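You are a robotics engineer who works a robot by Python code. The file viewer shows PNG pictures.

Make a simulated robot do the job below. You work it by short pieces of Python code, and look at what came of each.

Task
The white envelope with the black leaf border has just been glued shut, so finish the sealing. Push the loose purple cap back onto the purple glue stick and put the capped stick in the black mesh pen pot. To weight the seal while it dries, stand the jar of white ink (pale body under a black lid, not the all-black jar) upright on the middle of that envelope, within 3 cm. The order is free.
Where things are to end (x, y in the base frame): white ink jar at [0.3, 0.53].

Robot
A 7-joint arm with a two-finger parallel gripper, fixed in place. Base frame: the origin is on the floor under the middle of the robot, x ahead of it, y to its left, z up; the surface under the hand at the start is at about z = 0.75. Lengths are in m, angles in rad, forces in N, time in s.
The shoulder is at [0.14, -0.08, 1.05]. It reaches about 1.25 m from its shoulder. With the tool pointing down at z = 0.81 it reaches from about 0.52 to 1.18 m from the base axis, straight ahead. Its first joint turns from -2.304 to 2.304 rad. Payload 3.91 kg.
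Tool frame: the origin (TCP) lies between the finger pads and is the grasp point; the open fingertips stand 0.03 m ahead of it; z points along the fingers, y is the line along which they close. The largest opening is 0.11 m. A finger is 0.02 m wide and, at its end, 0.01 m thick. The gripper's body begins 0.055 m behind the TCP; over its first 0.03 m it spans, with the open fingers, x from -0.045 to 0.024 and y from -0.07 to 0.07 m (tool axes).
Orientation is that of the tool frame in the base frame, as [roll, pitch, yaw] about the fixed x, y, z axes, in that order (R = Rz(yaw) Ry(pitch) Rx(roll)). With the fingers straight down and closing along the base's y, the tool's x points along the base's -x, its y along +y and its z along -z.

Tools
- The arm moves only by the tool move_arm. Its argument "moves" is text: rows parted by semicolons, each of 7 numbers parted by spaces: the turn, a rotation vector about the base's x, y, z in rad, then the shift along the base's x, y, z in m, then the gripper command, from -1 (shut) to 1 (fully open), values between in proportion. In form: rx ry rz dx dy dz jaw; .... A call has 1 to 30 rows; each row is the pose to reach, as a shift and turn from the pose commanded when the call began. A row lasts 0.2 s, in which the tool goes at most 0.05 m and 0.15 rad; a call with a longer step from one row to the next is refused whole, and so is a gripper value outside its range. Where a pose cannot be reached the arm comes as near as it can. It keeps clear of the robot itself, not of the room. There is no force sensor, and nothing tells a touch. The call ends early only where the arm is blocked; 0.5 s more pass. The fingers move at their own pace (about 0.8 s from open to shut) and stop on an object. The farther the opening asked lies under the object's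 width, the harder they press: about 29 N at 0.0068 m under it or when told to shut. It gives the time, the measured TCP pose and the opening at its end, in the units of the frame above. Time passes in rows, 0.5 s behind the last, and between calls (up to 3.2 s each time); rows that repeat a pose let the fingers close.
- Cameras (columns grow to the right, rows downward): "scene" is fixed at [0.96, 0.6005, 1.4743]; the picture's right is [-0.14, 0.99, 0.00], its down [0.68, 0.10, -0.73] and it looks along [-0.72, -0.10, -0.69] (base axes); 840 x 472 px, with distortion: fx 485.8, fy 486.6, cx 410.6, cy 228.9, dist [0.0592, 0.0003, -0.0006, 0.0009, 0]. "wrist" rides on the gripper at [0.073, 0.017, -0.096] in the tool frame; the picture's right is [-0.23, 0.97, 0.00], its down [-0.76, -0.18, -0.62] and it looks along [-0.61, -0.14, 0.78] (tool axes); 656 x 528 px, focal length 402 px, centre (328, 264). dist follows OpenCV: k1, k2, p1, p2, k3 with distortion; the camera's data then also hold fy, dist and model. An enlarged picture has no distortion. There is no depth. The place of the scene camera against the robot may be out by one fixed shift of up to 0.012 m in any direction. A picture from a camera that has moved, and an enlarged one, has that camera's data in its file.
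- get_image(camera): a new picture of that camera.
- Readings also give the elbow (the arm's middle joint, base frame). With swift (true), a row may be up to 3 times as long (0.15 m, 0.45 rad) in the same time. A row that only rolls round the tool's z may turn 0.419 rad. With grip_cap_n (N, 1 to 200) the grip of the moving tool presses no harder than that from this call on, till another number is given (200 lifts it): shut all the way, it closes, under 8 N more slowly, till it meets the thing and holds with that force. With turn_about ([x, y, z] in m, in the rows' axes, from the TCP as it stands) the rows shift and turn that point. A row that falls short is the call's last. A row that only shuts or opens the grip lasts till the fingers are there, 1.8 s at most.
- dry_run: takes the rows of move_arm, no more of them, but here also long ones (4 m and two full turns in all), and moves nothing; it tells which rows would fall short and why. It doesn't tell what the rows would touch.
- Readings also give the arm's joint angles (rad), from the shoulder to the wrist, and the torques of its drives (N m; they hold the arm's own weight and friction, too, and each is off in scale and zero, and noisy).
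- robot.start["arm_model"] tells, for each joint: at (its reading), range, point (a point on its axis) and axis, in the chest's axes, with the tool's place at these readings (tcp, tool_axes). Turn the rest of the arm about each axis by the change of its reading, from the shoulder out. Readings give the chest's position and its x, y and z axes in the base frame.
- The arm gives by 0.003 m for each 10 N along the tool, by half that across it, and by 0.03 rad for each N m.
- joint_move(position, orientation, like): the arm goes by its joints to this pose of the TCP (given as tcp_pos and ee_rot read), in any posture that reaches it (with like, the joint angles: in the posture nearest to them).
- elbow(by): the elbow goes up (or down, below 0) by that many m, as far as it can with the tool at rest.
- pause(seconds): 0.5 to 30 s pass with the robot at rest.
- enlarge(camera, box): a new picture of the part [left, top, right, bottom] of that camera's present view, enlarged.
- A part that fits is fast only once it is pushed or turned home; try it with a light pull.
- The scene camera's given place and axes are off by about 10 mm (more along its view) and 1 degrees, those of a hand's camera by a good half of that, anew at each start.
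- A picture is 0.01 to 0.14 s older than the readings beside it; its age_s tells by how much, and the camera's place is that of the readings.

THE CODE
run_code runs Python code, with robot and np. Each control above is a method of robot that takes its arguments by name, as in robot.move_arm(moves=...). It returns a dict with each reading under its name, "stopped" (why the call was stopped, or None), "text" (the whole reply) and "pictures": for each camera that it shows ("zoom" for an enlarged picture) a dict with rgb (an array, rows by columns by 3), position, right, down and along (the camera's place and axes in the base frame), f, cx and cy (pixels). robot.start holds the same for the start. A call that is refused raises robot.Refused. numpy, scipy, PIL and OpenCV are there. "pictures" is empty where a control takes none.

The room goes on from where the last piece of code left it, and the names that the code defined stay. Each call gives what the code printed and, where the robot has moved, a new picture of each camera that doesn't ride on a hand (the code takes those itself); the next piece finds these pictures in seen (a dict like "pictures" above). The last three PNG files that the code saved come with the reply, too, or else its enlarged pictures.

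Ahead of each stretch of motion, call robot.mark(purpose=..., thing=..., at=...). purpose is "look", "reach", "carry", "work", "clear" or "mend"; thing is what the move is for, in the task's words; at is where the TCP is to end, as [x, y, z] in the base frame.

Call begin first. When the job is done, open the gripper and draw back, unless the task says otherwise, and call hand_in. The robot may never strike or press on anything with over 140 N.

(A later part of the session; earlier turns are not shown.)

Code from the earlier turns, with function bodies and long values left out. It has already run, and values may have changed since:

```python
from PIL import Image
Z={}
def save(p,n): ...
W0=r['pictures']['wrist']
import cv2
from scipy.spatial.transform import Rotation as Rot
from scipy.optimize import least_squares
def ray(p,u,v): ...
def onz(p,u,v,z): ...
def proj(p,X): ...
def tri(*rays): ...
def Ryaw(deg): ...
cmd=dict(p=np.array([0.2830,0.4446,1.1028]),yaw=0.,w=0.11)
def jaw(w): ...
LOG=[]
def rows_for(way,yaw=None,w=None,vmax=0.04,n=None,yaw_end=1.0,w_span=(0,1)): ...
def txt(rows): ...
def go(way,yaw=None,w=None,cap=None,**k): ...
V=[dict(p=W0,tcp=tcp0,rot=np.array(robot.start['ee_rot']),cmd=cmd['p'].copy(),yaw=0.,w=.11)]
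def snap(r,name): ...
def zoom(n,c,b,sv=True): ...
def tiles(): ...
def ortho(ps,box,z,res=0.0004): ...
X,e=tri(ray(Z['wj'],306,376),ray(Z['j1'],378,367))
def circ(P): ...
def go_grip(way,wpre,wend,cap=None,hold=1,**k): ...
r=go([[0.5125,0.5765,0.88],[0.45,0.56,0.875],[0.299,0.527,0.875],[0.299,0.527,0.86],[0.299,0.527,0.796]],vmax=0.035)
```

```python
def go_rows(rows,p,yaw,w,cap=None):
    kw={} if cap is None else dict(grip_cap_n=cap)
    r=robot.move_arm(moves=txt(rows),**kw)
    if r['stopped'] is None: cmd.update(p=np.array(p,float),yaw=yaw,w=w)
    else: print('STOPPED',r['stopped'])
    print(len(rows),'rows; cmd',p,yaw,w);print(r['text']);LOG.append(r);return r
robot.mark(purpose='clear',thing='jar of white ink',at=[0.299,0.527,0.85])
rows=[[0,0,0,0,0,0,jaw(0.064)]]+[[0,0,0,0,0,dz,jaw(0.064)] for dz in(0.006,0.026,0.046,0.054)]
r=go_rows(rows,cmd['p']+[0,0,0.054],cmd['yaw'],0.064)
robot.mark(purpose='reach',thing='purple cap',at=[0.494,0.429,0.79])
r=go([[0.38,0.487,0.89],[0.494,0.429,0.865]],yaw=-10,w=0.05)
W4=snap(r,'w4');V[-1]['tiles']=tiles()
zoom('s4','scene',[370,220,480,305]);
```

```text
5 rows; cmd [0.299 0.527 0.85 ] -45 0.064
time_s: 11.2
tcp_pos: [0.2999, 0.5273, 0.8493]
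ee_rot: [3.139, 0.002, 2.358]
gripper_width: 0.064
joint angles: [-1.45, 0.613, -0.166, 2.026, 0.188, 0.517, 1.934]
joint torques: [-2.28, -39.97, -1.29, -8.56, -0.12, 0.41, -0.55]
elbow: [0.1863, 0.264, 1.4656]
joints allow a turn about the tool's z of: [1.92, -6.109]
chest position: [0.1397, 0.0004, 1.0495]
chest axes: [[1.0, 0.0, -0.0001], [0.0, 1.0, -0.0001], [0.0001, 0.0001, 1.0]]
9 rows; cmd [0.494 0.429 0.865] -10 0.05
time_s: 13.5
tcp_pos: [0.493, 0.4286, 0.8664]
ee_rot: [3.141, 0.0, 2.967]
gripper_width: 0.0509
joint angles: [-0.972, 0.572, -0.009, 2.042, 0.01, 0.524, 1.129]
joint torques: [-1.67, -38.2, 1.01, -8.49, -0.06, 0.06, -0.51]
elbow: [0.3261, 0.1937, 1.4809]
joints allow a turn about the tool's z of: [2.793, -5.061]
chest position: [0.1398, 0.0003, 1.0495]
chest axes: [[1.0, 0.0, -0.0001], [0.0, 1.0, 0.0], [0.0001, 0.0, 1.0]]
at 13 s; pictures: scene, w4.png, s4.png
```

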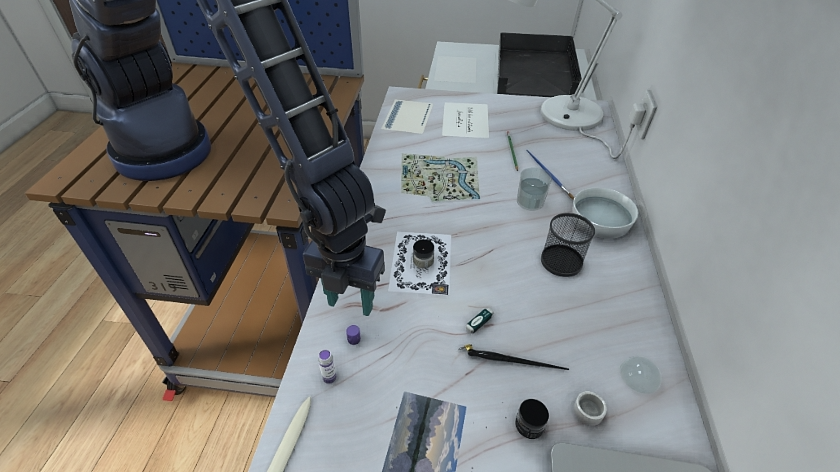

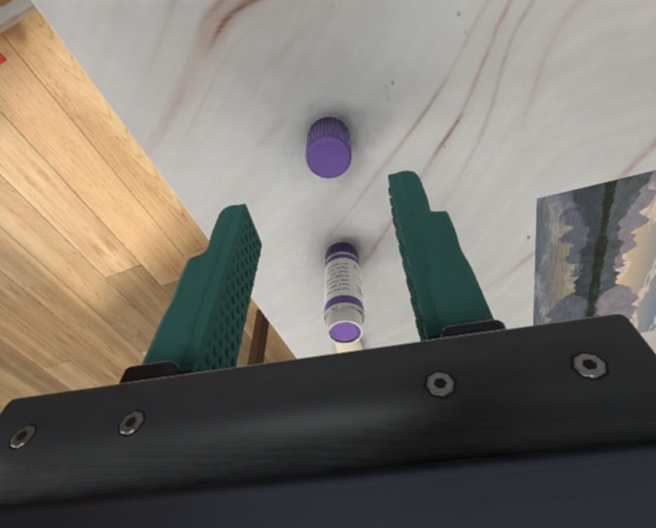

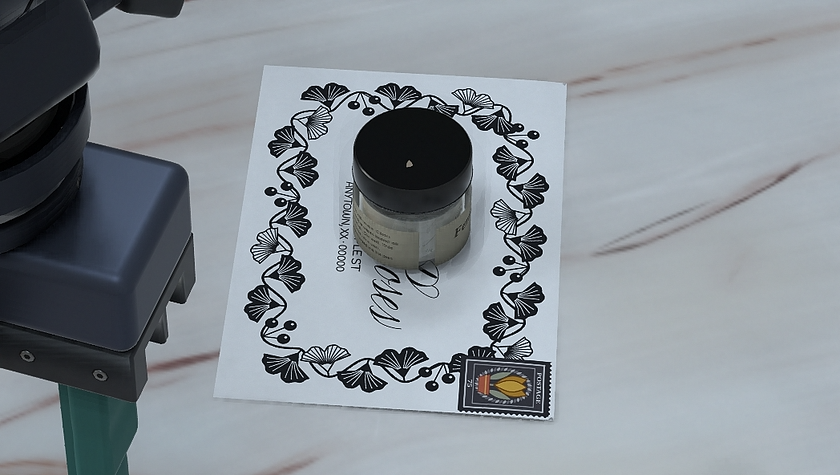

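```python
zoom('c4','wrist',[285,105,375,193]);zoom('k4','wrist',[290,235,400,350]);zoom('g4','scene',[290,305,400,395],sv=False)
def gray(im):
    g=cv2.cvtColor(im,cv2.COLOR_RGB2GRAY).astype(np.float32);return cv2.GaussianBlur(g,(0,0),1.0)-cv2.GaussianBlur(g,(0,0),8)
def handmask(v):
    im=v['p']['rgb'].astype(int);m=((im[...,1]-im[...,0]>12)&(im[...,1]<130)&(im[...,1]>=im[...,2]-3)).astype(np.uint8)*255
    m=cv2.morphologyEx(m,cv2.MORPH_OPEN,np.ones((5,5),np.uint8))
    cv2.fillPoly(m,[np.array([[0,392],[70,368],[130,358],[440,318],[520,305],[656,300],[656,528],[0,528]])],255)
    return cv2.dilate(m,np.ones((7,7),np.uint8))
OBJ=[((0.5125,0.5765),0.024,0.796),((0.494,0.429),0.014,0.78),((0.572,0.406),0.014,0.823),((0.299,0.527),0.024,0.80),((0.44,0.655),0.035,0.765),((0.497,0.635),0.022,0.765),((0.5,0.67),0.02,0.765),((0.5,0.7),0.02,0.765),((0.63,0.39),0.025,0.758),((0.68,0.385),0.03,0.758),((0.73,0.38),0.03,0.758)]
def validmask(v):
    m=handmask(v)
    for (x,y),rr,zt in OBJ:
        a=np.linspace(0,2*np.pi,24);P=np.array([[x+rr*np.cos(t),y+rr*np.sin(t),z] for t in a for z in(0.75,zt)])
        if ((P-v['p']['position'])@v['p']['along']).min()<0.03: continue
        cv2.fillConvexPoly(m,cv2.convexHull(proj(v['p'],P).round().astype(np.int32)),255)
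    q=dict(v['p']);q['rgb']=np.dstack([255-m]*3);return q
box=[0.18,0.76,0.385,0.74];res=0.0004;ZT=0.751
def prep(v):
    v['o']=ortho(v['tiles'],box,ZT,res);v['g']=gray(v['o'])
    m=(ortho([validmask(v)],box,ZT,res)[...,0]>250)&(v['o'].sum(2)>0)
    v['m']=cv2.erode(m.astype(np.uint8),np.ones((37,37),np.uint8),borderValue=0,borderType=cv2.BORDER_CONSTANT)
for v in V: prep(v)
def match(a,b,h=16,S=14):
    out=[];mk=(a['m']&b['m'])
    pts=cv2.goodFeaturesToTrack(a['g'],120,0.002,14,mask=mk,blockSize=9) if mk.any() else None
    if pts is None: return out
    for c,r_ in pts[:,0].astype(int):
        if min(r_,c)<h+S or r_+h+S>=mk.shape[0] or c+h+S>=mk.shape[1]: continue
        T=a['g'][r_-h:r_+h+1,c-h:c+h+1];I=b['g'][r_-h-S:r_+h+S+1,c-h-S:c+h+S+1]
        C=cv2.matchTemplate(I,T,cv2.TM_CCOEFF_NORMED);_,mx,_,(j,i)=cv2.minMaxLoc(C)
        if mx<0.8 or min(i,j)<2 or max(i,j)>2*S-2: continue
        H=np.array([[C[i+1,j]-2*C[i,j]+C[i-1,j],(C[i+1,j+1]-C[i+1,j-1]-C[i-1,j+1]+C[i-1,j-1])/4],[0,C[i,j+1]-2*C[i,j]+C[i,j-1]]]);H[1,0]=H[0,1]
        if np.linalg.eigvalsh(-H)[0]<0.012: continue
        d=-np.linalg.solve(H,[(C[i+1,j]-C[i-1,j])/2,(C[i,j+1]-C[i,j-1])/2])
        Pa=np.array([box[0]+r_*res,box[2]+c*res,ZT]);Pb=Pa+np.r_[(np.array([i,j])-S+d)*res,0]
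        out.append((proj(a['p'],Pa)[0],proj(b['p'],Pb)[0],Pa,Pb))
    return out
M={}
for i in range(len(V)):
    for j in range(i+1,len(V)):
        M[i,j]=match(V[i],V[j])
        if M[i,j]: D=np.array([m[3]-m[2] for m in M[i,j]]);print(i,j,len(D),np.median(D,0)*1e3,D.std(0)*1e3)
```

```text
0 1 43 [0.1703 1.1414 0.    ] [0.5872 0.4952 0.    ]
0 2 20 [-1.5348  3.0785  0.    ] [2.0063 0.4307 0.    ]
0 3 34 [-2.7565 -2.6057  0.    ] [0.6826 0.3619 0.    ]
0 4 66 [ 2.0955 -1.8979  0.    ] [0.5148 0.2775 0.    ]
1 2 15 [-1.3036  1.6884  0.    ] [1.5282 0.9835 0.    ]
1 4 6 [ 2.2956 -3.3826  0.    ] [0.2816 0.237  0.    ]
at 13 s; pictures: c4.png, k4.png
```

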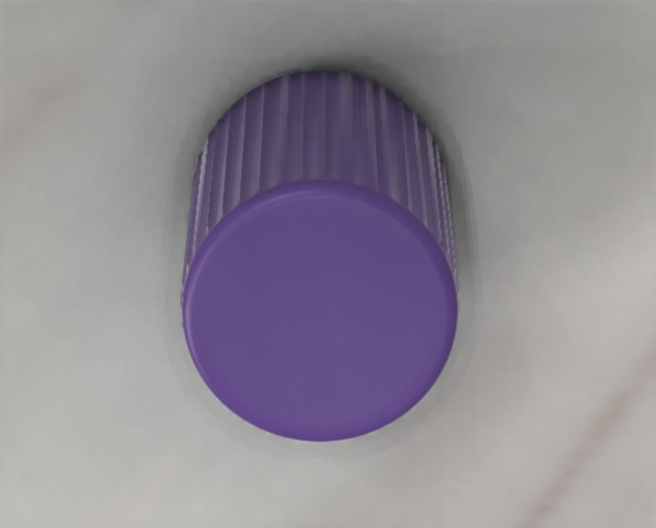

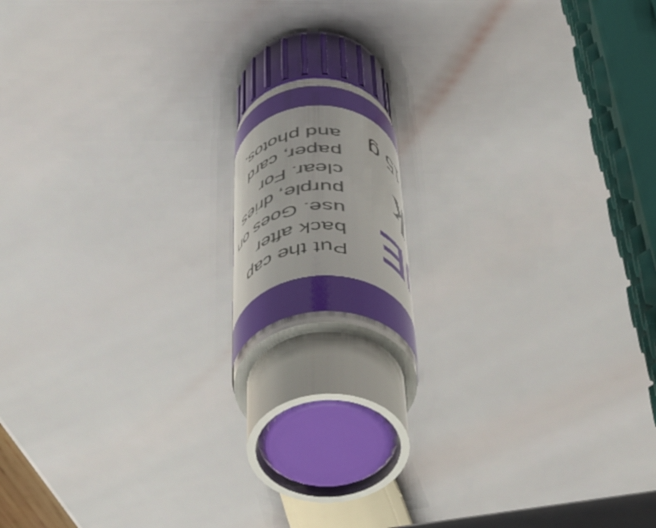

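```python
from scipy.ndimage import map_coordinates, gaussian_filter
from scipy.sparse import lil_matrix
def camM(p): return np.array([p['right'],p['down'],p['along']]).T
t_nom=np.array([0.0735,0.0168,-0.0965])
Rs=[Rot.from_euler('xyz',v['rot']).as_matrix().T@camM(v['p']) for v in V]
R_nom=Rot.from_matrix(Rs).mean().as_matrix()
print([ (Rot.from_euler('xyz',v['rot']).as_matrix().T@(v['p']['position']-v['tcp'])) for v in V])
def edges(p,pts,sign=None,rng=7,chan=None,skip=None,n=90):
    # fit an ellipse through rough points and snap to the strongest edge
    (cx,cy),(a,b),an=cv2.fitEllipse(np.array(pts,np.float32));an=np.radians(an)
    im=p['rgb'].astype(float);im=gaussian_filter(im,(1,1,0));out=[]
    for t in np.linspace(0,2*np.pi,n,endpoint=False):
        Rm=np.array([[np.cos(an),-np.sin(an)],[np.sin(an),np.cos(an)]])
        q=np.array([cx,cy])+Rm@[a/2*np.cos(t),b/2*np.sin(t)];nn=Rm@[np.cos(t)/a,np.sin(t)/b];nn/=np.linalg.norm(nn)
        if skip and skip(q): continue
        s=np.arange(-rng,rng+.01,.25);Q=q+s[:,None]*nn
        pr=np.array([map_coordinates(im[...,c],[Q[:,1],Q[:,0]],order=1) for c in range(3)])
        g=np.gradient(pr,axis=1);g=np.linalg.norm(g,axis=0) if sign is None else sign*g.sum(0)
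        k=np.argmax(gaussian_filter(g,2))
        if 2<k<len(s)-3: out.append(Q[k])
    return np.array(out)
def tofull(z,uv): return (np.array(uv)-[z['cx'],z['cy']])/z['f']
E={}
E['cap',4]=(Z['c4'],edges(Z['c4'],[(183,310),(322,441),(458,305),(320,180),(225,405),(420,402)],skip=lambda q:q[1]<300))
E['cap',0]=(Z['wg'],edges(Z['wg'],[(299,146),(338,178),(377,146),(338,114),(311,169),(366,169)],rng=4,skip=lambda q:q[1]<143))
E['stick',4]=(Z['k4'],edges(Z['k4'],[(246,449),(328,394),(410,443),(330,503),(270,410),(386,486)],sign=-1,rng=4,skip=lambda q:q[1]>482 and q[0]>275))
E['stick',0]=(Z['wg'],edges(Z['wg'],[(284,450),(317,426),(350,449),(317,473),(294,433),(340,466)],sign=-1,rng=3,skip=lambda q:q[1]>455 and q[0]<315))
ims=[]
for k,(z,e) in E.items():
    im=z['rgb'].copy()
    for q in e: cv2.circle(im,tuple(int(round(x)) for x in q),1,(255,0,0),-1)
    ims.append(im)
Image.fromarray(np.vstack([np.hstack(ims[:2]),np.hstack(ims[2:])])).save('e.png')
```

```text
[array([ 0.0747,  0.0177, -0.0968]), array([ 0.0731,  0.0153, -0.0968]), array([ 0.0721,  0.0184, -0.0955]), array([ 0.0715,  0.0166, -0.0942]), array([ 0.0731,  0.0176, -0.0953])]
at 13 s; pictures: e.png
```

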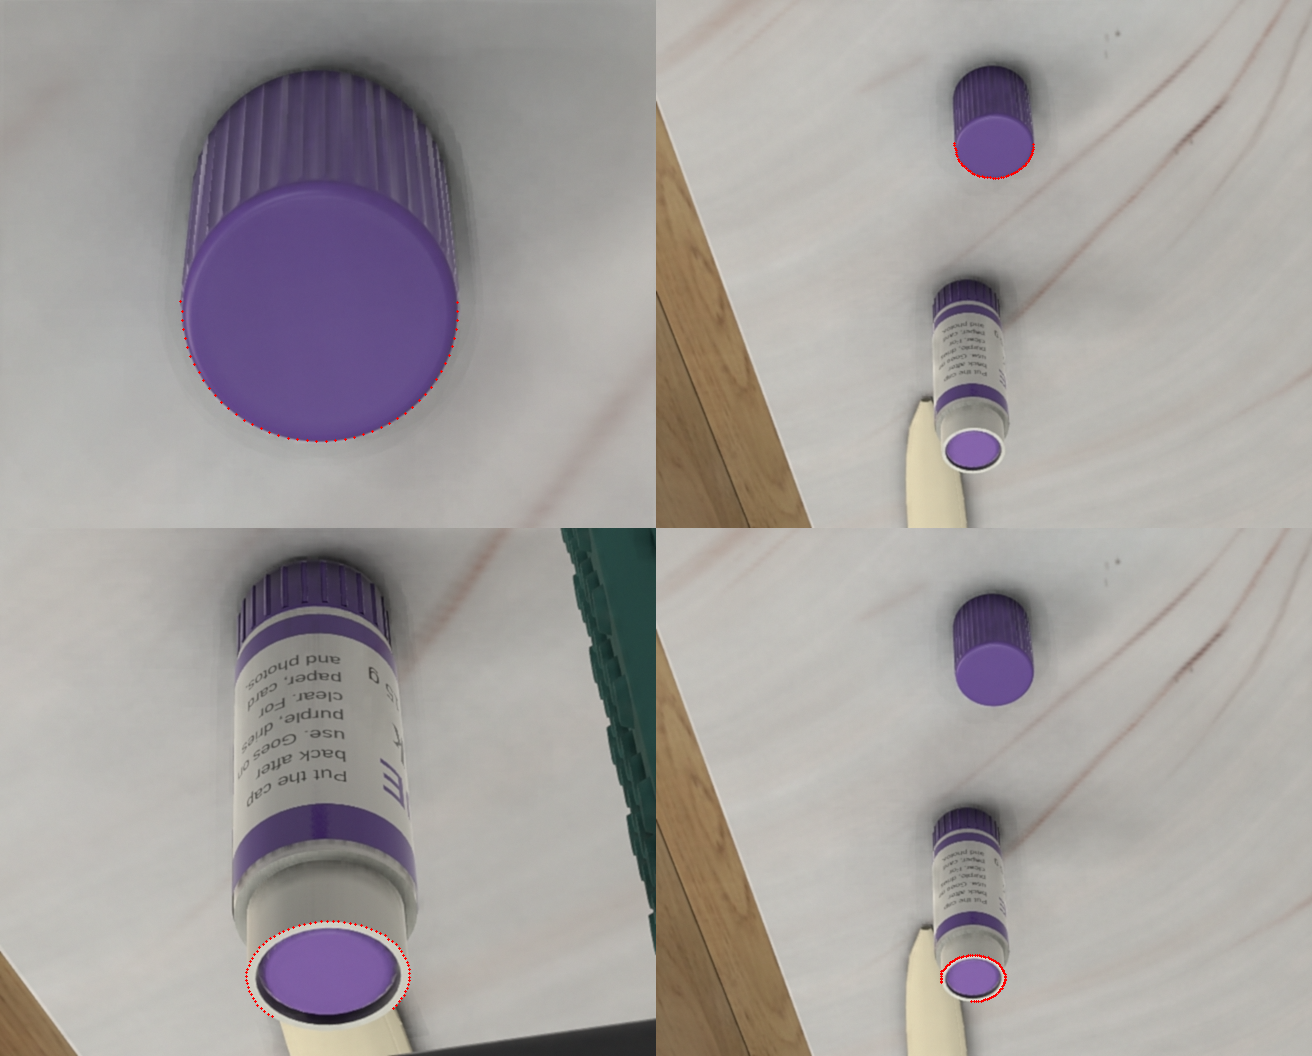

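```python
t_nom=np.array([0.073,0.017,-0.096])
FT=[('fl',(340,149),1,-1),('fl',(452,358),-1,-1),('fr',(190,143),1,1),('fr',(192,412),-1,1)]
def pose_prior(v):
    R=Ryaw(v['yaw']);Rr=Rot.from_euler('xyz',v['rot']).as_matrix();Rc=camM(v['p'])@R_nom.T
    Rm=Rot.from_matrix([Rr,Rc]).mean().as_matrix()
    pc=v['p']['position']-Rm@t_nom
    return (v['tcp']+pc+2*v['cmd'])/4,Rm
for v in V: print((v['tcp']-v['cmd'])*1e3,(v['p']['position']-Rot.from_euler('xyz',v['rot']).as_matrix()@t_nom-v['cmd'])*1e3,Rot.from_matrix(pose_prior(v)[1]@Ryaw(v['yaw']).T).as_rotvec()*1e3)
def solve(circ0,verbose=True):
    n=len(V);PP=[pose_prior(v) for v in V];names=list(circ0)
    def unpack(x):
        Rhe=Rot.from_rotvec(x[3:6]).as_matrix()@R_nom;the=t_nom+x[:3]
        cams=[];tools=[]
        for i in range(n):
            d=x[12+6*i:18+6*i];R=Rot.from_rotvec(d[3:]).as_matrix()@PP[i][1];p=PP[i][0]+d[:3]
            cams.append((p+R@the,R@Rhe));tools.append((p,R))
        C={k:np.array(circ0[k])+x[12+6*n+4*j:16+6*n+4*j] for j,k in enumerate(names)}
        return the,Rhe,cams,tools,C
    def hit(cam,xy,z):
        d=np.c_[xy,np.ones(len(xy))]@cam[1].T;s=(z-cam[0][2])/d[:,2];return cam[0]+d*s[:,None],s
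    MM={k:(tofull(W0,[m[0] for m in v]),tofull(W0,[m[1] for m in v]),np.array([m[2] for m in v])) for k,v in M.items() if v}
    def f(x):
        the,Rhe,cams,tools,C=unpack(x);r=[x[:3]/0.004,x[3:6]/0.008,[x[6]/0.005,x[7]/0.001,x[8]/0.001],x[9:12]/0.0005]
        for i in range(n): d=x[12+6*i:18+6*i];r+=[d[:3]/0.0005,d[3:]/0.0015]
        for (i,j),(a,b,P) in MM.items():
            z=0.75+x[6]+np.where((P[:,0]<0.385)&(P[:,1]>0.46)&(P[:,1]<0.59),0.001+x[7],0)+np.where((P[:,0]>0.575)&(P[:,1]>0.505)&(P[:,1]<0.63),0.0005+x[8],0)
            A,s=hit(cams[i],a,z);B,s2=hit(cams[j],b,z);e=((A-B)[:,:2]/0.0002).ravel();r.append(e/(1+(e/2)**2)**.25)
        for nm,uv,sx,sy in FT:
            q=Rhe.T@(np.array([sx*(0.0098+x[9]),sy*(0.055+x[10]),0.03+x[11]])-the);r.append((q[:2]/q[2]-tofull(Z[nm],uv))*0.15/0.0003)
        for (k,i),(z,e) in E.items():
            A,s=hit(cams[i],tofull(z,e),C[k][2]);ee=(np.linalg.norm(A[:,:2]-C[k][:2],axis=1)-C[k][3])/(s/z['f']*1.5);r.append(ee/(1+(ee/2)**2)**.25)
        return np.concatenate([np.ravel(q) for q in r])
    s=least_squares(f,np.zeros(12+6*n+4*len(names)),x_scale=1e-3)
    sd=np.sqrt(np.diag(np.linalg.inv(s.jac.T@s.jac)));x=s.x
    the,Rhe,cams,tools,C=unpack(x)
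    if verbose:
        print('rms',np.sqrt(np.mean(s.fun**2)));print('he',x[:6]*1e3,sd[:6]*1e3);print('table',x[6:12]*1e3,sd[6]*1e3)
        for i in range(n): print(i,'tool-cmd',(tools[i][0]-V[i]['cmd'])*1e3,x[15+6*i:18+6*i]*1e3)
        for j,k in enumerate(names): print(k,C[k].round(5).tolist(),sd[12+6*n+4*j:16+6*n+4*j]*1e3)
    return dict(the=the,Rhe=Rhe,cams=cams,tools=tools,C=C,zt=0.75+x[6])
circ0=dict(cap=[0.494,0.429,0.776,0.011],stick=[0.572,0.406,0.82,0.009])
B=solve(circ0)
def fix(z,i):
    q=dict(z);c=B['cams'][i];q.update(position=c[0],right=c[1][:,0],down=c[1][:,1],along=c[1][:,2]);return q
def draw(z,circles,name=None):
    im=z['rgb'].copy();a=np.linspace(0,2*np.pi,100)
    for x,y,zz,rr in circles:
        uv=proj(z,np.c_[x+rr*np.cos(a),y+rr*np.sin(a),np.full(100,zz)])
        cv2.polylines(im,[(uv*16).round().astype(np.int32)],True,(255,0,0),1,cv2.LINE_AA,4)
    if name: Image.fromarray(im).save(name)
    return im
c=B['C']['cap'];k=B['C']['stick']
Image.fromarray(np.hstack([draw(fix(Z['c4'],4),[c,[c[0],c[1],B['zt'],c[3]]]),draw(fix(Z['k4'],4),[k,[k[0],k[1],B['zt'],0.0105],[k[0],k[1],k[2]-0.014,0.0105],[k[0],k[1],k[2]-0.014,k[3]]])])).save('e.png')
```

```text
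[ 0.6 -0.2 -0.1] [-1.094   0.4864  0.6831] [ 0.5467 -0.9941 -0.1709]
[-0.3  1.  -0.1] [-1.5755 -0.1271  0.7024] [ 0.3766 -2.7132  2.3763]
[-1.4  0.7 -0.4] [ 0.2245  1.0729 -0.8976] [ 0.4379 -2.798   1.7826]
[0.  0.7 1.2] [ 0.8245 -0.6271 -0.5976] [-0.0348 -2.9817  2.2822]
[-1.  -0.4  1.4] [-0.9529  0.2339  0.6899] [ 0.5737 -0.6569 -0.3133]
rms 0.3640741772210429
he [ 3.3836  3.33   -1.7331  5.8476 -6.8103 -7.2509] [0.555  0.2938 1.0017 1.088  1.1495 1.6817]
table [-2.2489  0.0746 -0.3991  0.0784  0.1737  0.0046] 0.9793883555209587
0 tool-cmd [-0.1955 -0.1465  0.0223] [-0.321   0.8547  0.2988]
1 tool-cmd [-0.5276  0.7248 -0.3044] [-0.9635 -0.0709 -0.5431]
2 tool-cmd [-0.1226  0.1138 -0.2369] [-0.3285 -0.1079 -0.3459]
3 tool-cmd [0.2311 0.0642 0.5944] [ 0.7824 -0.3403  0.8181]
4 tool-cmd [-0.5598 -0.0392  0.5919] [ 0.2754 -0.4652 -0.4146]
cap [0.50011, 0.42909, 0.77393, 0.01145] [0.5074 0.4403 1.068  0.0458]
stick [0.5784, 0.40608, 0.8175, 0.00963] [0.7215 0.4982 1.1252 0.0402]
at 13 s; pictures: e.png
```

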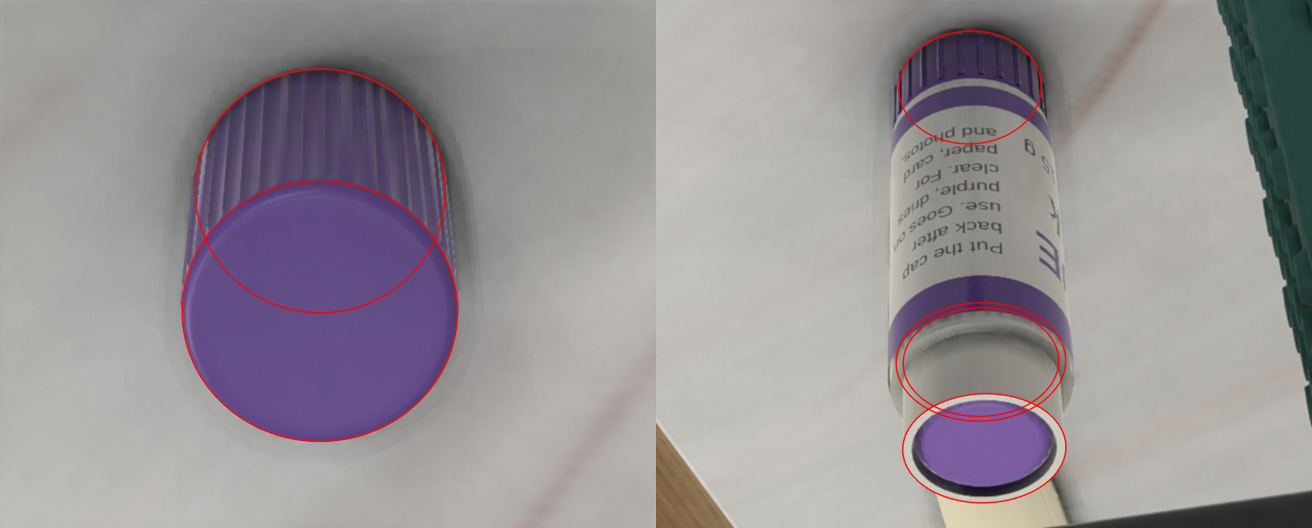

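```python
for uv in[(330,332),(325,313),(325,318)]:
    o,d=ray(fix(Z['k4'],4),*uv)
    for rr in(0.0096,0.0113):
        s=np.linspace(0.15,0.3,3000);P=o+s[:,None]*d;i=np.argmax(np.linalg.norm(P[:,:2]-k[:2],axis=1)<rr);print(uv,rr,P[i])
robot.mark(purpose='reach',thing='purple cap',at=[0.5003,0.4291,0.786])
r=go_grip([[0.5003,0.4291,0.84],[0.5003,0.4291,0.786]],0.040,0.0,cap=29,vmax=0.028)
W5=snap(r,'w5');V[-1]['tiles']=tiles()
zoom('c5','wrist',[255,150,385,280]);zoom('s5','scene',[290,290,400,395]);
```

```text
(330, 332) 0.0096 [0.5697 0.4101 0.8076]
(330, 332) 0.0113 [0.5681 0.4106 0.8093]
(325, 313) 0.0096 [0.5695 0.4096 0.8044]
(325, 313) 0.0113 [0.5679 0.4102 0.8061]
(325, 318) 0.0096 [0.5695 0.4096 0.8053]
(325, 318) 0.0113 [0.5679 0.4102 0.807 ]
6 rows; cmd [0.5003 0.4291 0.786 ] -10 0.0
time_s: 15.5
tcp_pos: [0.4999, 0.4302, 0.7871]
ee_rot: [-3.141, 0.0, 2.967]
gripper_width: 0.0221
joint angles: [-0.962, 0.707, -0.009, 2.028, 0.016, 0.407, 1.115]
joint torques: [-2.09, -41.83, 0.9, -6.33, -0.06, 0.25, -0.59]
elbow: [0.3625, 0.2373, 1.4312]
joints allow a turn about the tool's z of: [2.793, -5.061]
chest position: [0.1397, 0.0003, 1.0495]
chest axes: [[1.0, 0.0, 0.0], [0.0, 1.0, 0.0], [0.0, 0.0, 1.0]]
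at 16 s; pictures: scene, w5.png, c5.png, s5.png
```

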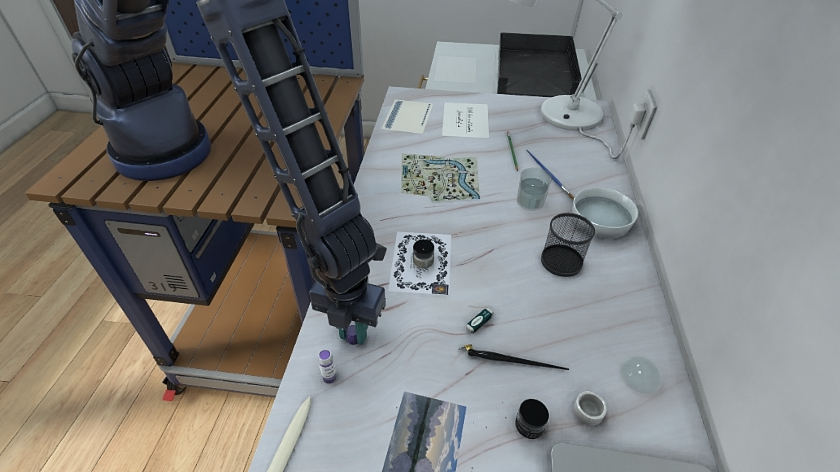

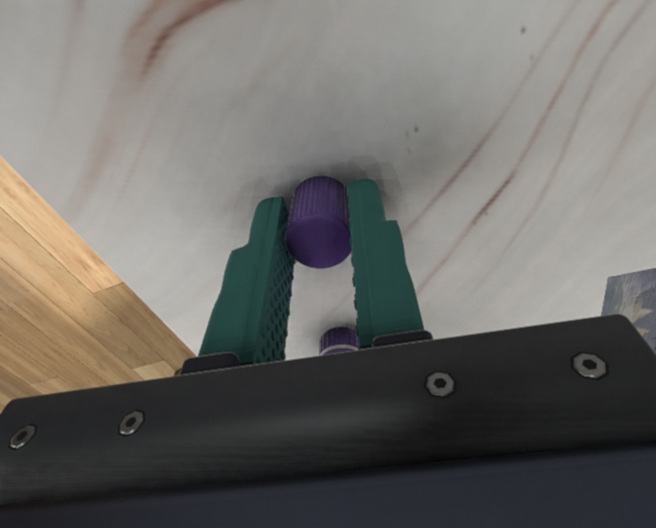

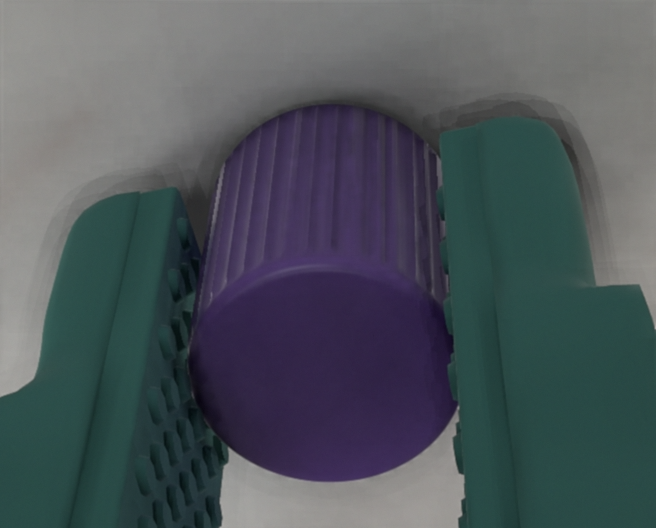

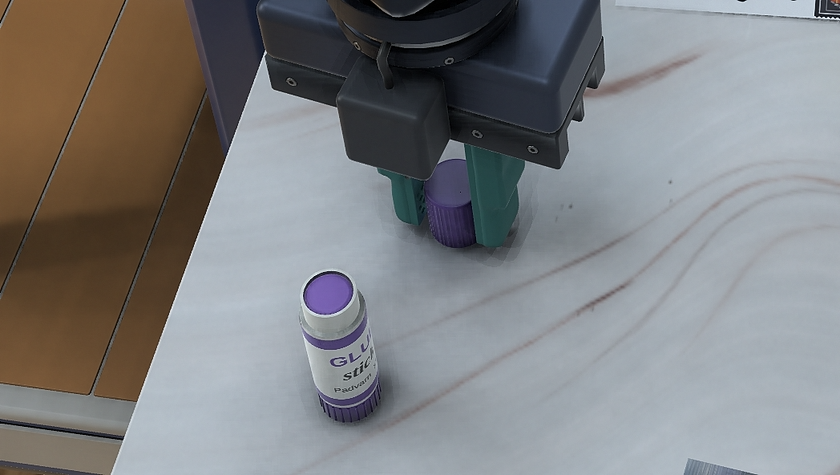

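```python
prep(V[5])
for i in range(5): M[i,5]=match(V[i],V[5]);print(i,len(M[i,5]))
E['caph',5]=(Z['c5'],edges(Z['c5'],[(190,370),(330,481),(462,365),(325,252),(235,452),(420,450)],skip=lambda q:q[1]<415))
circ0['caph']=[0.500,0.429,0.774,0.01145]
B=solve(circ0)
c=B['C']['cap'];k=B['C']['stick'];
A=np.array([onz(fix(Z['c5'],5),*q,c[2]) for q in E['caph',5][1]])
s=least_squares(lambda x:np.linalg.norm(A[:,:2]-x,axis=1)-c[3],c[:2]);print('held cap',s.x,'tool',B['tools'][5][0])
off=s.x-B['tools'][5][0][:2];tgt=k[:2]-off;print(off,tgt)
draw(fix(Z['c5'],5),[[*s.x,c[2],c[3]],[*s.x,B['zt'],c[3]]],'e.png')
robot.mark(purpose='carry',thing='purple cap',at=[*tgt,0.868])
r=go([[0.5003,0.4291,0.90],[*tgt,0.90],[*tgt,0.868]],vmax=0.032)
W6=snap(r,'w6');V[-1]['tiles']=tiles()
zoom('c6','wrist',[255,110,395,280]);zoom('s6','scene',[280,300,380,395]);
```

```text
0 12
1 1
2 0
3 0
4 8
rms 0.44843778340130136
he [ 3.5208  3.2707 -1.8443  5.5751 -7.1527 -7.6168] [0.5239 0.29   0.9715 1.0608 1.0978 1.6101]
table [-1.9851  0.06   -0.4109  0.0904  0.2238  0.0089] 0.9502649577903722
0 tool-cmd [-0.0158 -0.0759  0.0071] [-0.6023  1.2079  0.6237]
1 tool-cmd [-0.5793  0.8261 -0.2649] [-0.9809  0.2277 -0.1918]
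2 tool-cmd [-0.1628  0.2119 -0.1685] [-0.3635  0.1686  0.0286]
3 tool-cmd [0.296  0.0424 0.6245] [ 0.7683 -0.3306  0.9857]
4 tool-cmd [-0.5018  0.1791  0.7504] [-0.0718  0.1227 -0.2875]
5 tool-cmd [-0.5742 -0.1545 -0.0484] [ 0.8903 -1.4118 -1.2889]
cap [0.50002, 0.42933, 0.7743, 0.01144] [0.4918 0.3924 1.0364 0.0453]
stick [0.57823, 0.4064, 0.8179, 0.00962] [0.7008 0.4419 1.0901 0.0395]
caph [0.60337, 0.38036, 0.61703, 0.02775] [21627.4549 10090.35   32875.5537  3420.279 ]
held cap [0.4998 0.4286] tool [0.4997 0.4289 0.786 ]
[ 0.0001 -0.0003] [0.5781 0.4067]
8 rows; cmd [0.5781 0.4067 0.868 ] -10 0.0
time_s: 17.5
tcp_pos: [0.5774, 0.4053, 0.8702]
ee_rot: [-3.141, -0.002, 2.967]
gripper_width: 0.0221
joint angles: [-0.846, 0.607, -0.01, 1.958, 0.012, 0.578, 1.002]
joint torques: [-2.26, -40.29, 1.07, -8.92, -0.11, 0.2, -0.55]
elbow: [0.3722, 0.1751, 1.4659]
joints allow a turn about the tool's z of: [2.967, -4.887]
chest position: [0.1398, 0.0003, 1.0495]
chest axes: [[1.0, 0.0, -0.0001], [0.0, 1.0, 0.0], [0.0001, 0.0, 1.0]]
at 17 s; pictures: scene, w6.png, c6.png, s6.png
```

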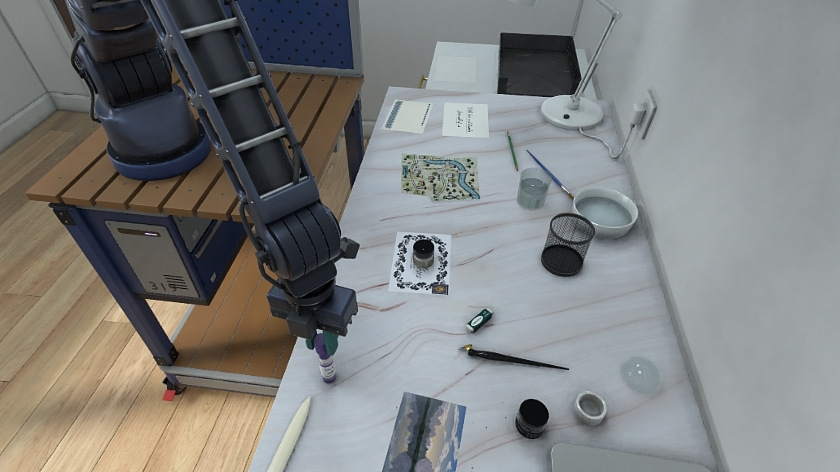

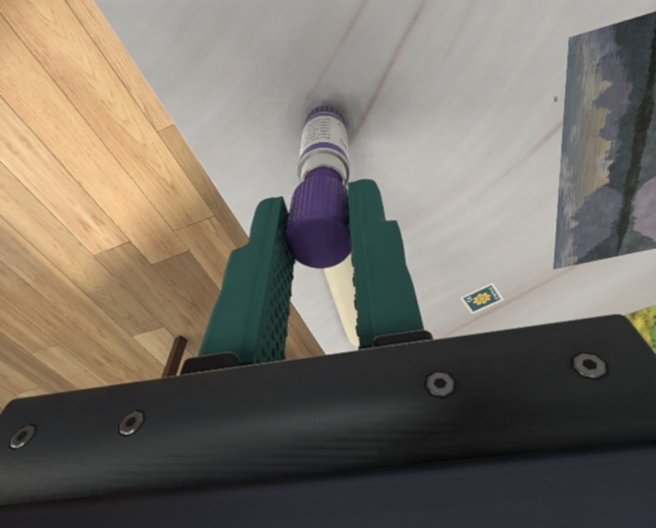

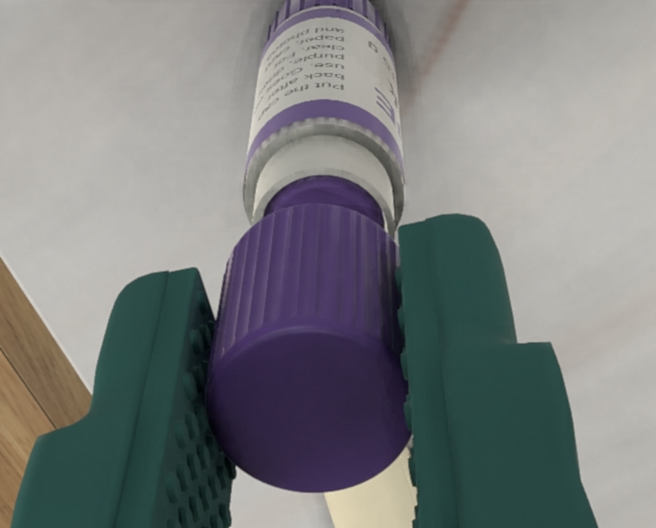

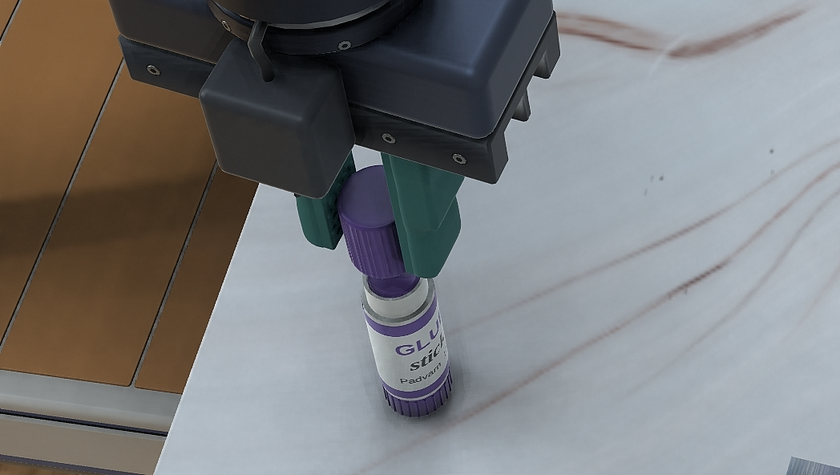

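```python
Ecap5=E.pop(('caph',5));circ0.pop('caph')
prep(V[6])
for i in range(6): M[i,6]=match(V[i],V[6])
zoom('n6','wrist',[270,135,380,223],sv=False);zoom('t6','scene',[300,325,352,375],sv=False)
def pred_edges(z,c,ang,sign=None,rng=6,n=50):
    im=gaussian_filter(z['rgb'].astype(float),(1,1,0));out=[]
    for t in np.radians(np.linspace(*ang,n)):
        q=proj(z,[c[0]+c[3]*np.cos(t),c[1]+c[3]*np.sin(t),c[2]])[0]
        q2=proj(z,[c[0]+c[3]*np.cos(t+.01),c[1]+c[3]*np.sin(t+.01),c[2]])[0];tn=(q2-q)/np.linalg.norm(q2-q);nn=np.array([tn[1],-tn[0]])
        if nn@(q-proj(z,c[:3])[0])<0: nn=-nn
        s=np.arange(-rng,rng+.01,.25);Q=q+s[:,None]*nn
        pr=np.array([map_coordinates(im[...,ch],[Q[:,1],Q[:,0]],order=1) for ch in range(3)])
        g=np.gradient(pr,axis=1);g=np.linalg.norm(g,axis=0) if sign is None else sign*g.sum(0)
        kk=np.argmax(gaussian_filter(g,2))
        if 2<kk<len(s)-3: out.append(Q[kk])
    return np.array(out)
B=solve(circ0);c=B['C']['cap'];k=B['C']['stick']
n6=fix(Z['n6'],6)
e=pred_edges(n6,k,(90,250),sign=1,rng=10)
im=draw(n6,[k,[k[0],k[1],k[2]-0.0103,k[3]]])
for q in e: cv2.circle(im,tuple(int(round(x)) for x in q),1,(0,255,0),-1)
Image.fromarray(im).save('e.png');save(Z['t6'],'t6.png')
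print({kk:v for kk,v in Z['t6'].items() if kk!='rgb'})
```

```text
rms 0.4365488684880176
he [ 3.5191  3.2505 -1.9501  5.5043 -6.7477 -7.8179] [0.5036 0.2803 0.9499 1.0071 0.9951 1.4894]
table [-2.0679  0.11   -0.4738  0.0945  0.2519  0.0098] 0.9392037615069343
0 tool-cmd [ 0.1147 -0.1107 -0.0154] [-0.5548  1.2432  0.5886]
1 tool-cmd [-0.542   0.8521 -0.3949] [-1.1867  0.4543 -0.2801]
2 tool-cmd [-0.1677  0.247  -0.326 ] [-0.4966  0.314  -0.0093]
3 tool-cmd [0.2567 0.0381 0.5611] [ 0.7148 -0.2739  0.9222]
4 tool-cmd [-0.4249  0.1971  0.5976] [-0.0374  0.2397 -0.3251]
5 tool-cmd [-0.5541 -0.123  -0.1919] [ 0.8174 -1.2825 -1.3386]
6 tool-cmd [-0.6236 -0.3897  1.6278] [ 0.5189 -0.3671  0.3533]
cap [0.50004, 0.42936, 0.77415, 0.01145] [0.483  0.3672 1.0218 0.0449]
stick [0.57827, 0.40644, 0.81776, 0.00962] [0.6901 0.4012 1.0691 0.0392]
{'position': array([0.96  , 0.6005, 1.4743]), 'right': array([-0.1389,  0.9903,  0.    ]), 'down': array([ 0.6789,  0.0952, -0.7281]), 'along': array([-0.721 , -0.1011, -0.6855]), 'f': 4653.6, 'cx': 1226.4, 'cy': -915.0, 'age_s': 0.112}
at 17 s; pictures: e.png, t6.png
```

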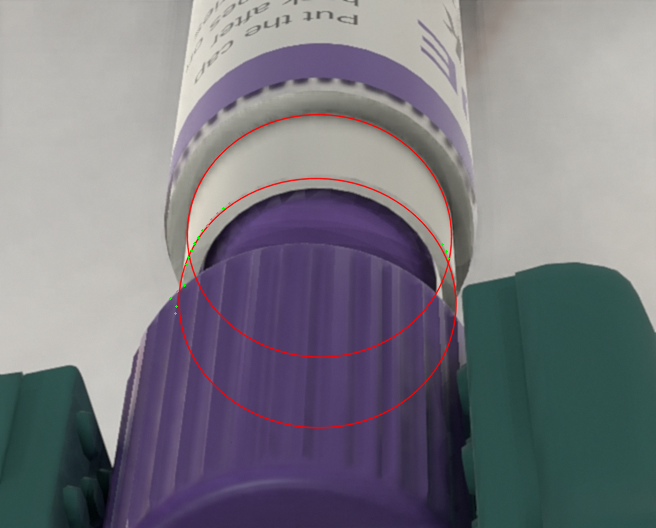

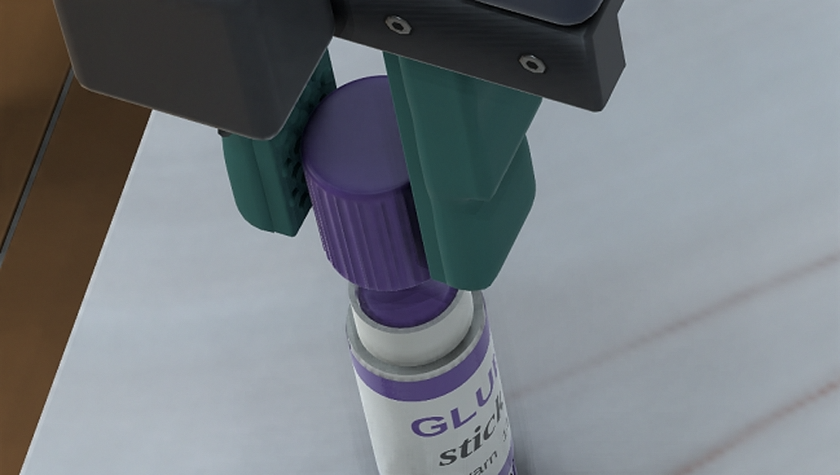

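```python
# local scene-camera fix from the cap's old top and the stick's top
def recam(z,dx):
    q=dict(z);Rr=Rot.from_rotvec(dx[3:]).as_matrix();q.update(position=z['position']+dx[:3],right=Rr@z['right'],down=Rr@z['down'],along=Rr@z['along']);return q
g=Z['glue']
es=edges(g,[(280,264),(313,235),(347,260),(314,292),(289,244),(338,281)],sign=-1,rng=3)
ec=edges(g,[(426,138),(462,107),(497,134),(461,165),(436,116),(487,114)],rng=3,skip=lambda q:q[1]>135)
def fs(dx):
    z=recam(g,dx);r=[dx[:3]/0.01,dx[3:]/0.015]
    for e,C in((es,k),(ec,c)):
        A=np.array([onz(z,*q,C[2]) for q in e]);r.append((np.linalg.norm(A[:,:2]-C[:2],axis=1)-C[3])/0.0004)
    r.append((proj(recam(Z['env'],dx),[0.3835,0.469,0.749])[0]-[214,397])/10)
    return np.concatenate(r)
sc=least_squares(fs,np.zeros(6),loss='soft_l1',x_scale=1e-3).x;print(sc)
t6=recam(Z['t6'],sc)
T6=B['tools'][6][0];ztop=T6[2]-(B['tools'][5][0][2]-c[2]);print('cap top z',ztop)
xy=T6[:2]+off
e6=pred_edges(fix(Z['c6'],6),[*xy,ztop,c[3]],(-65,45),rng=5)
et=pred_edges(t6,[*xy,ztop,c[3]],(190,290),rng=6)
def fc(x):
    A=np.array([onz(fix(Z['c6'],6),*q,x[2]) for q in e6]);A2=np.array([onz(t6,*q,x[2]) for q in et])
    return np.r_[np.linalg.norm(A[:,:2]-x[:2],axis=1)-c[3],np.linalg.norm(A2[:,:2]-x[:2],axis=1)-c[3]]/0.0002
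for zz in(ztop,):
    print('wrist only',least_squares(lambda x:fc([*x,zz])[:len(e6)],xy,loss='soft_l1').x)
H=c[2]-B['zt']
print('pred',xy,'stick',k)
im=draw(t6,[k,[*xy,ztop,c[3]],[*xy,ztop-H,c[3]]])
im2=draw(fix(Z['c6'],6),[k,[*xy,ztop,c[3]],[*xy,ztop-H,c[3]]])
Image.fromarray(cv2.resize(im[40:400,250:550],None,fx=2.5,fy=2.5,interpolation=cv2.INTER_CUBIC)).save('e.png');Image.fromarray(im2).save('e2.png')
```

```text
[ 0.0098 -0.006   0.0066  0.004  -0.005   0.0017]
cap top z 0.8579681081241779
wrist only [0.5776 0.406 ]
pred [0.5776 0.406 ] stick [0.5783 0.4064 0.8178 0.0096]
at 17 s; pictures: e.png, e2.png
```

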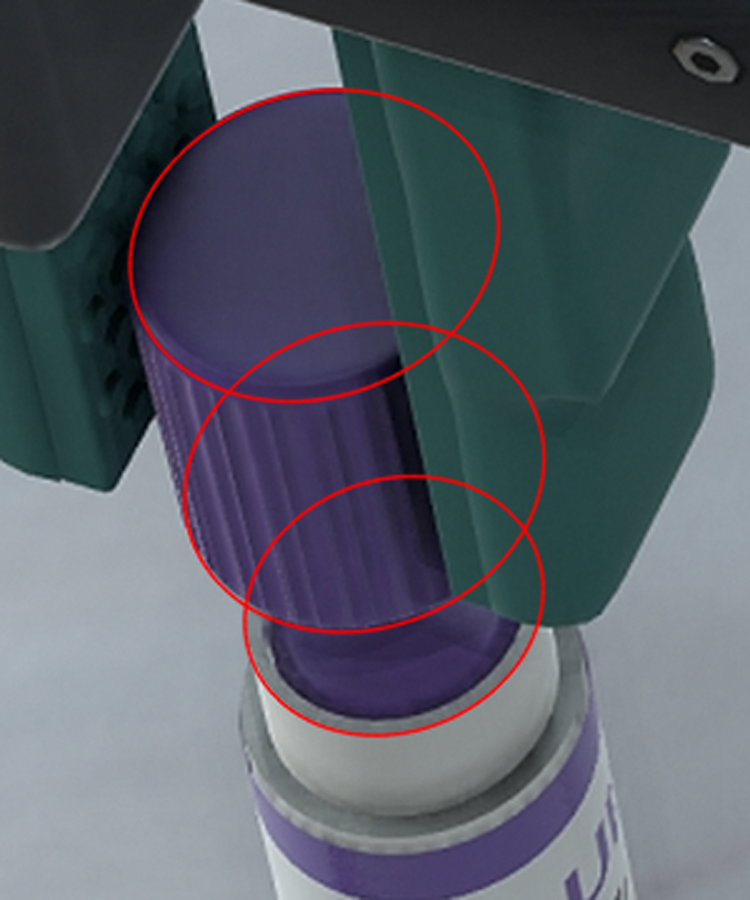

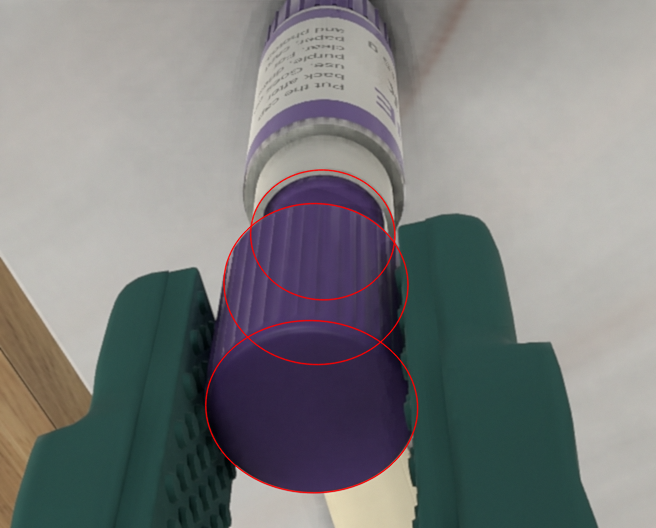

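```python
print(LOG[-1]['joint torques'])
P=np.array([0.5787,0.4070,0.8400])
robot.mark(purpose='work',thing='purple cap onto the purple glue stick',at=P.tolist())
rows=[[0,0,0,*(np.array([P[0],P[1],z])-cmd['p']),-1] for z in(0.8645,0.860,0.8555,0.851,0.847,0.843,0.840)]
r=go_rows(rows,P,cmd['yaw'],0.0)
W7=snap(r,'w7');V[-1]['tiles']=tiles()
zoom('n7','wrist',[270,135,380,280]);zoom('t7','scene',[295,325,360,392]);
```

```text
[-2.26, -40.29, 1.07, -8.92, -0.11, 0.2, -0.55]
7 rows; cmd [0.5787 0.407  0.84  ] -10 0.0
time_s: 19.1
tcp_pos: [0.5782, 0.4088, 0.8457]
ee_rot: [-3.14, 0.004, 2.967]
gripper_width: 0.0221
joint angles: [-0.85, 0.644, -0.014, 1.955, 0.012, 0.543, 1.004]
joint torques: [-1.78, -32.54, 0.69, -6.01, 0.18, -0.17, -0.63]
elbow: [0.3777, 0.1876, 1.4539]
joints allow a turn about the tool's z of: [2.967, -4.887]
chest position: [0.1396, 0.0002, 1.0495]
chest axes: [[1.0, 0.0, 0.0002], [0.0, 1.0, 0.0001], [-0.0002, -0.0001, 1.0]]
at 19 s; pictures: scene, w7.png, n7.png, t7.png
```

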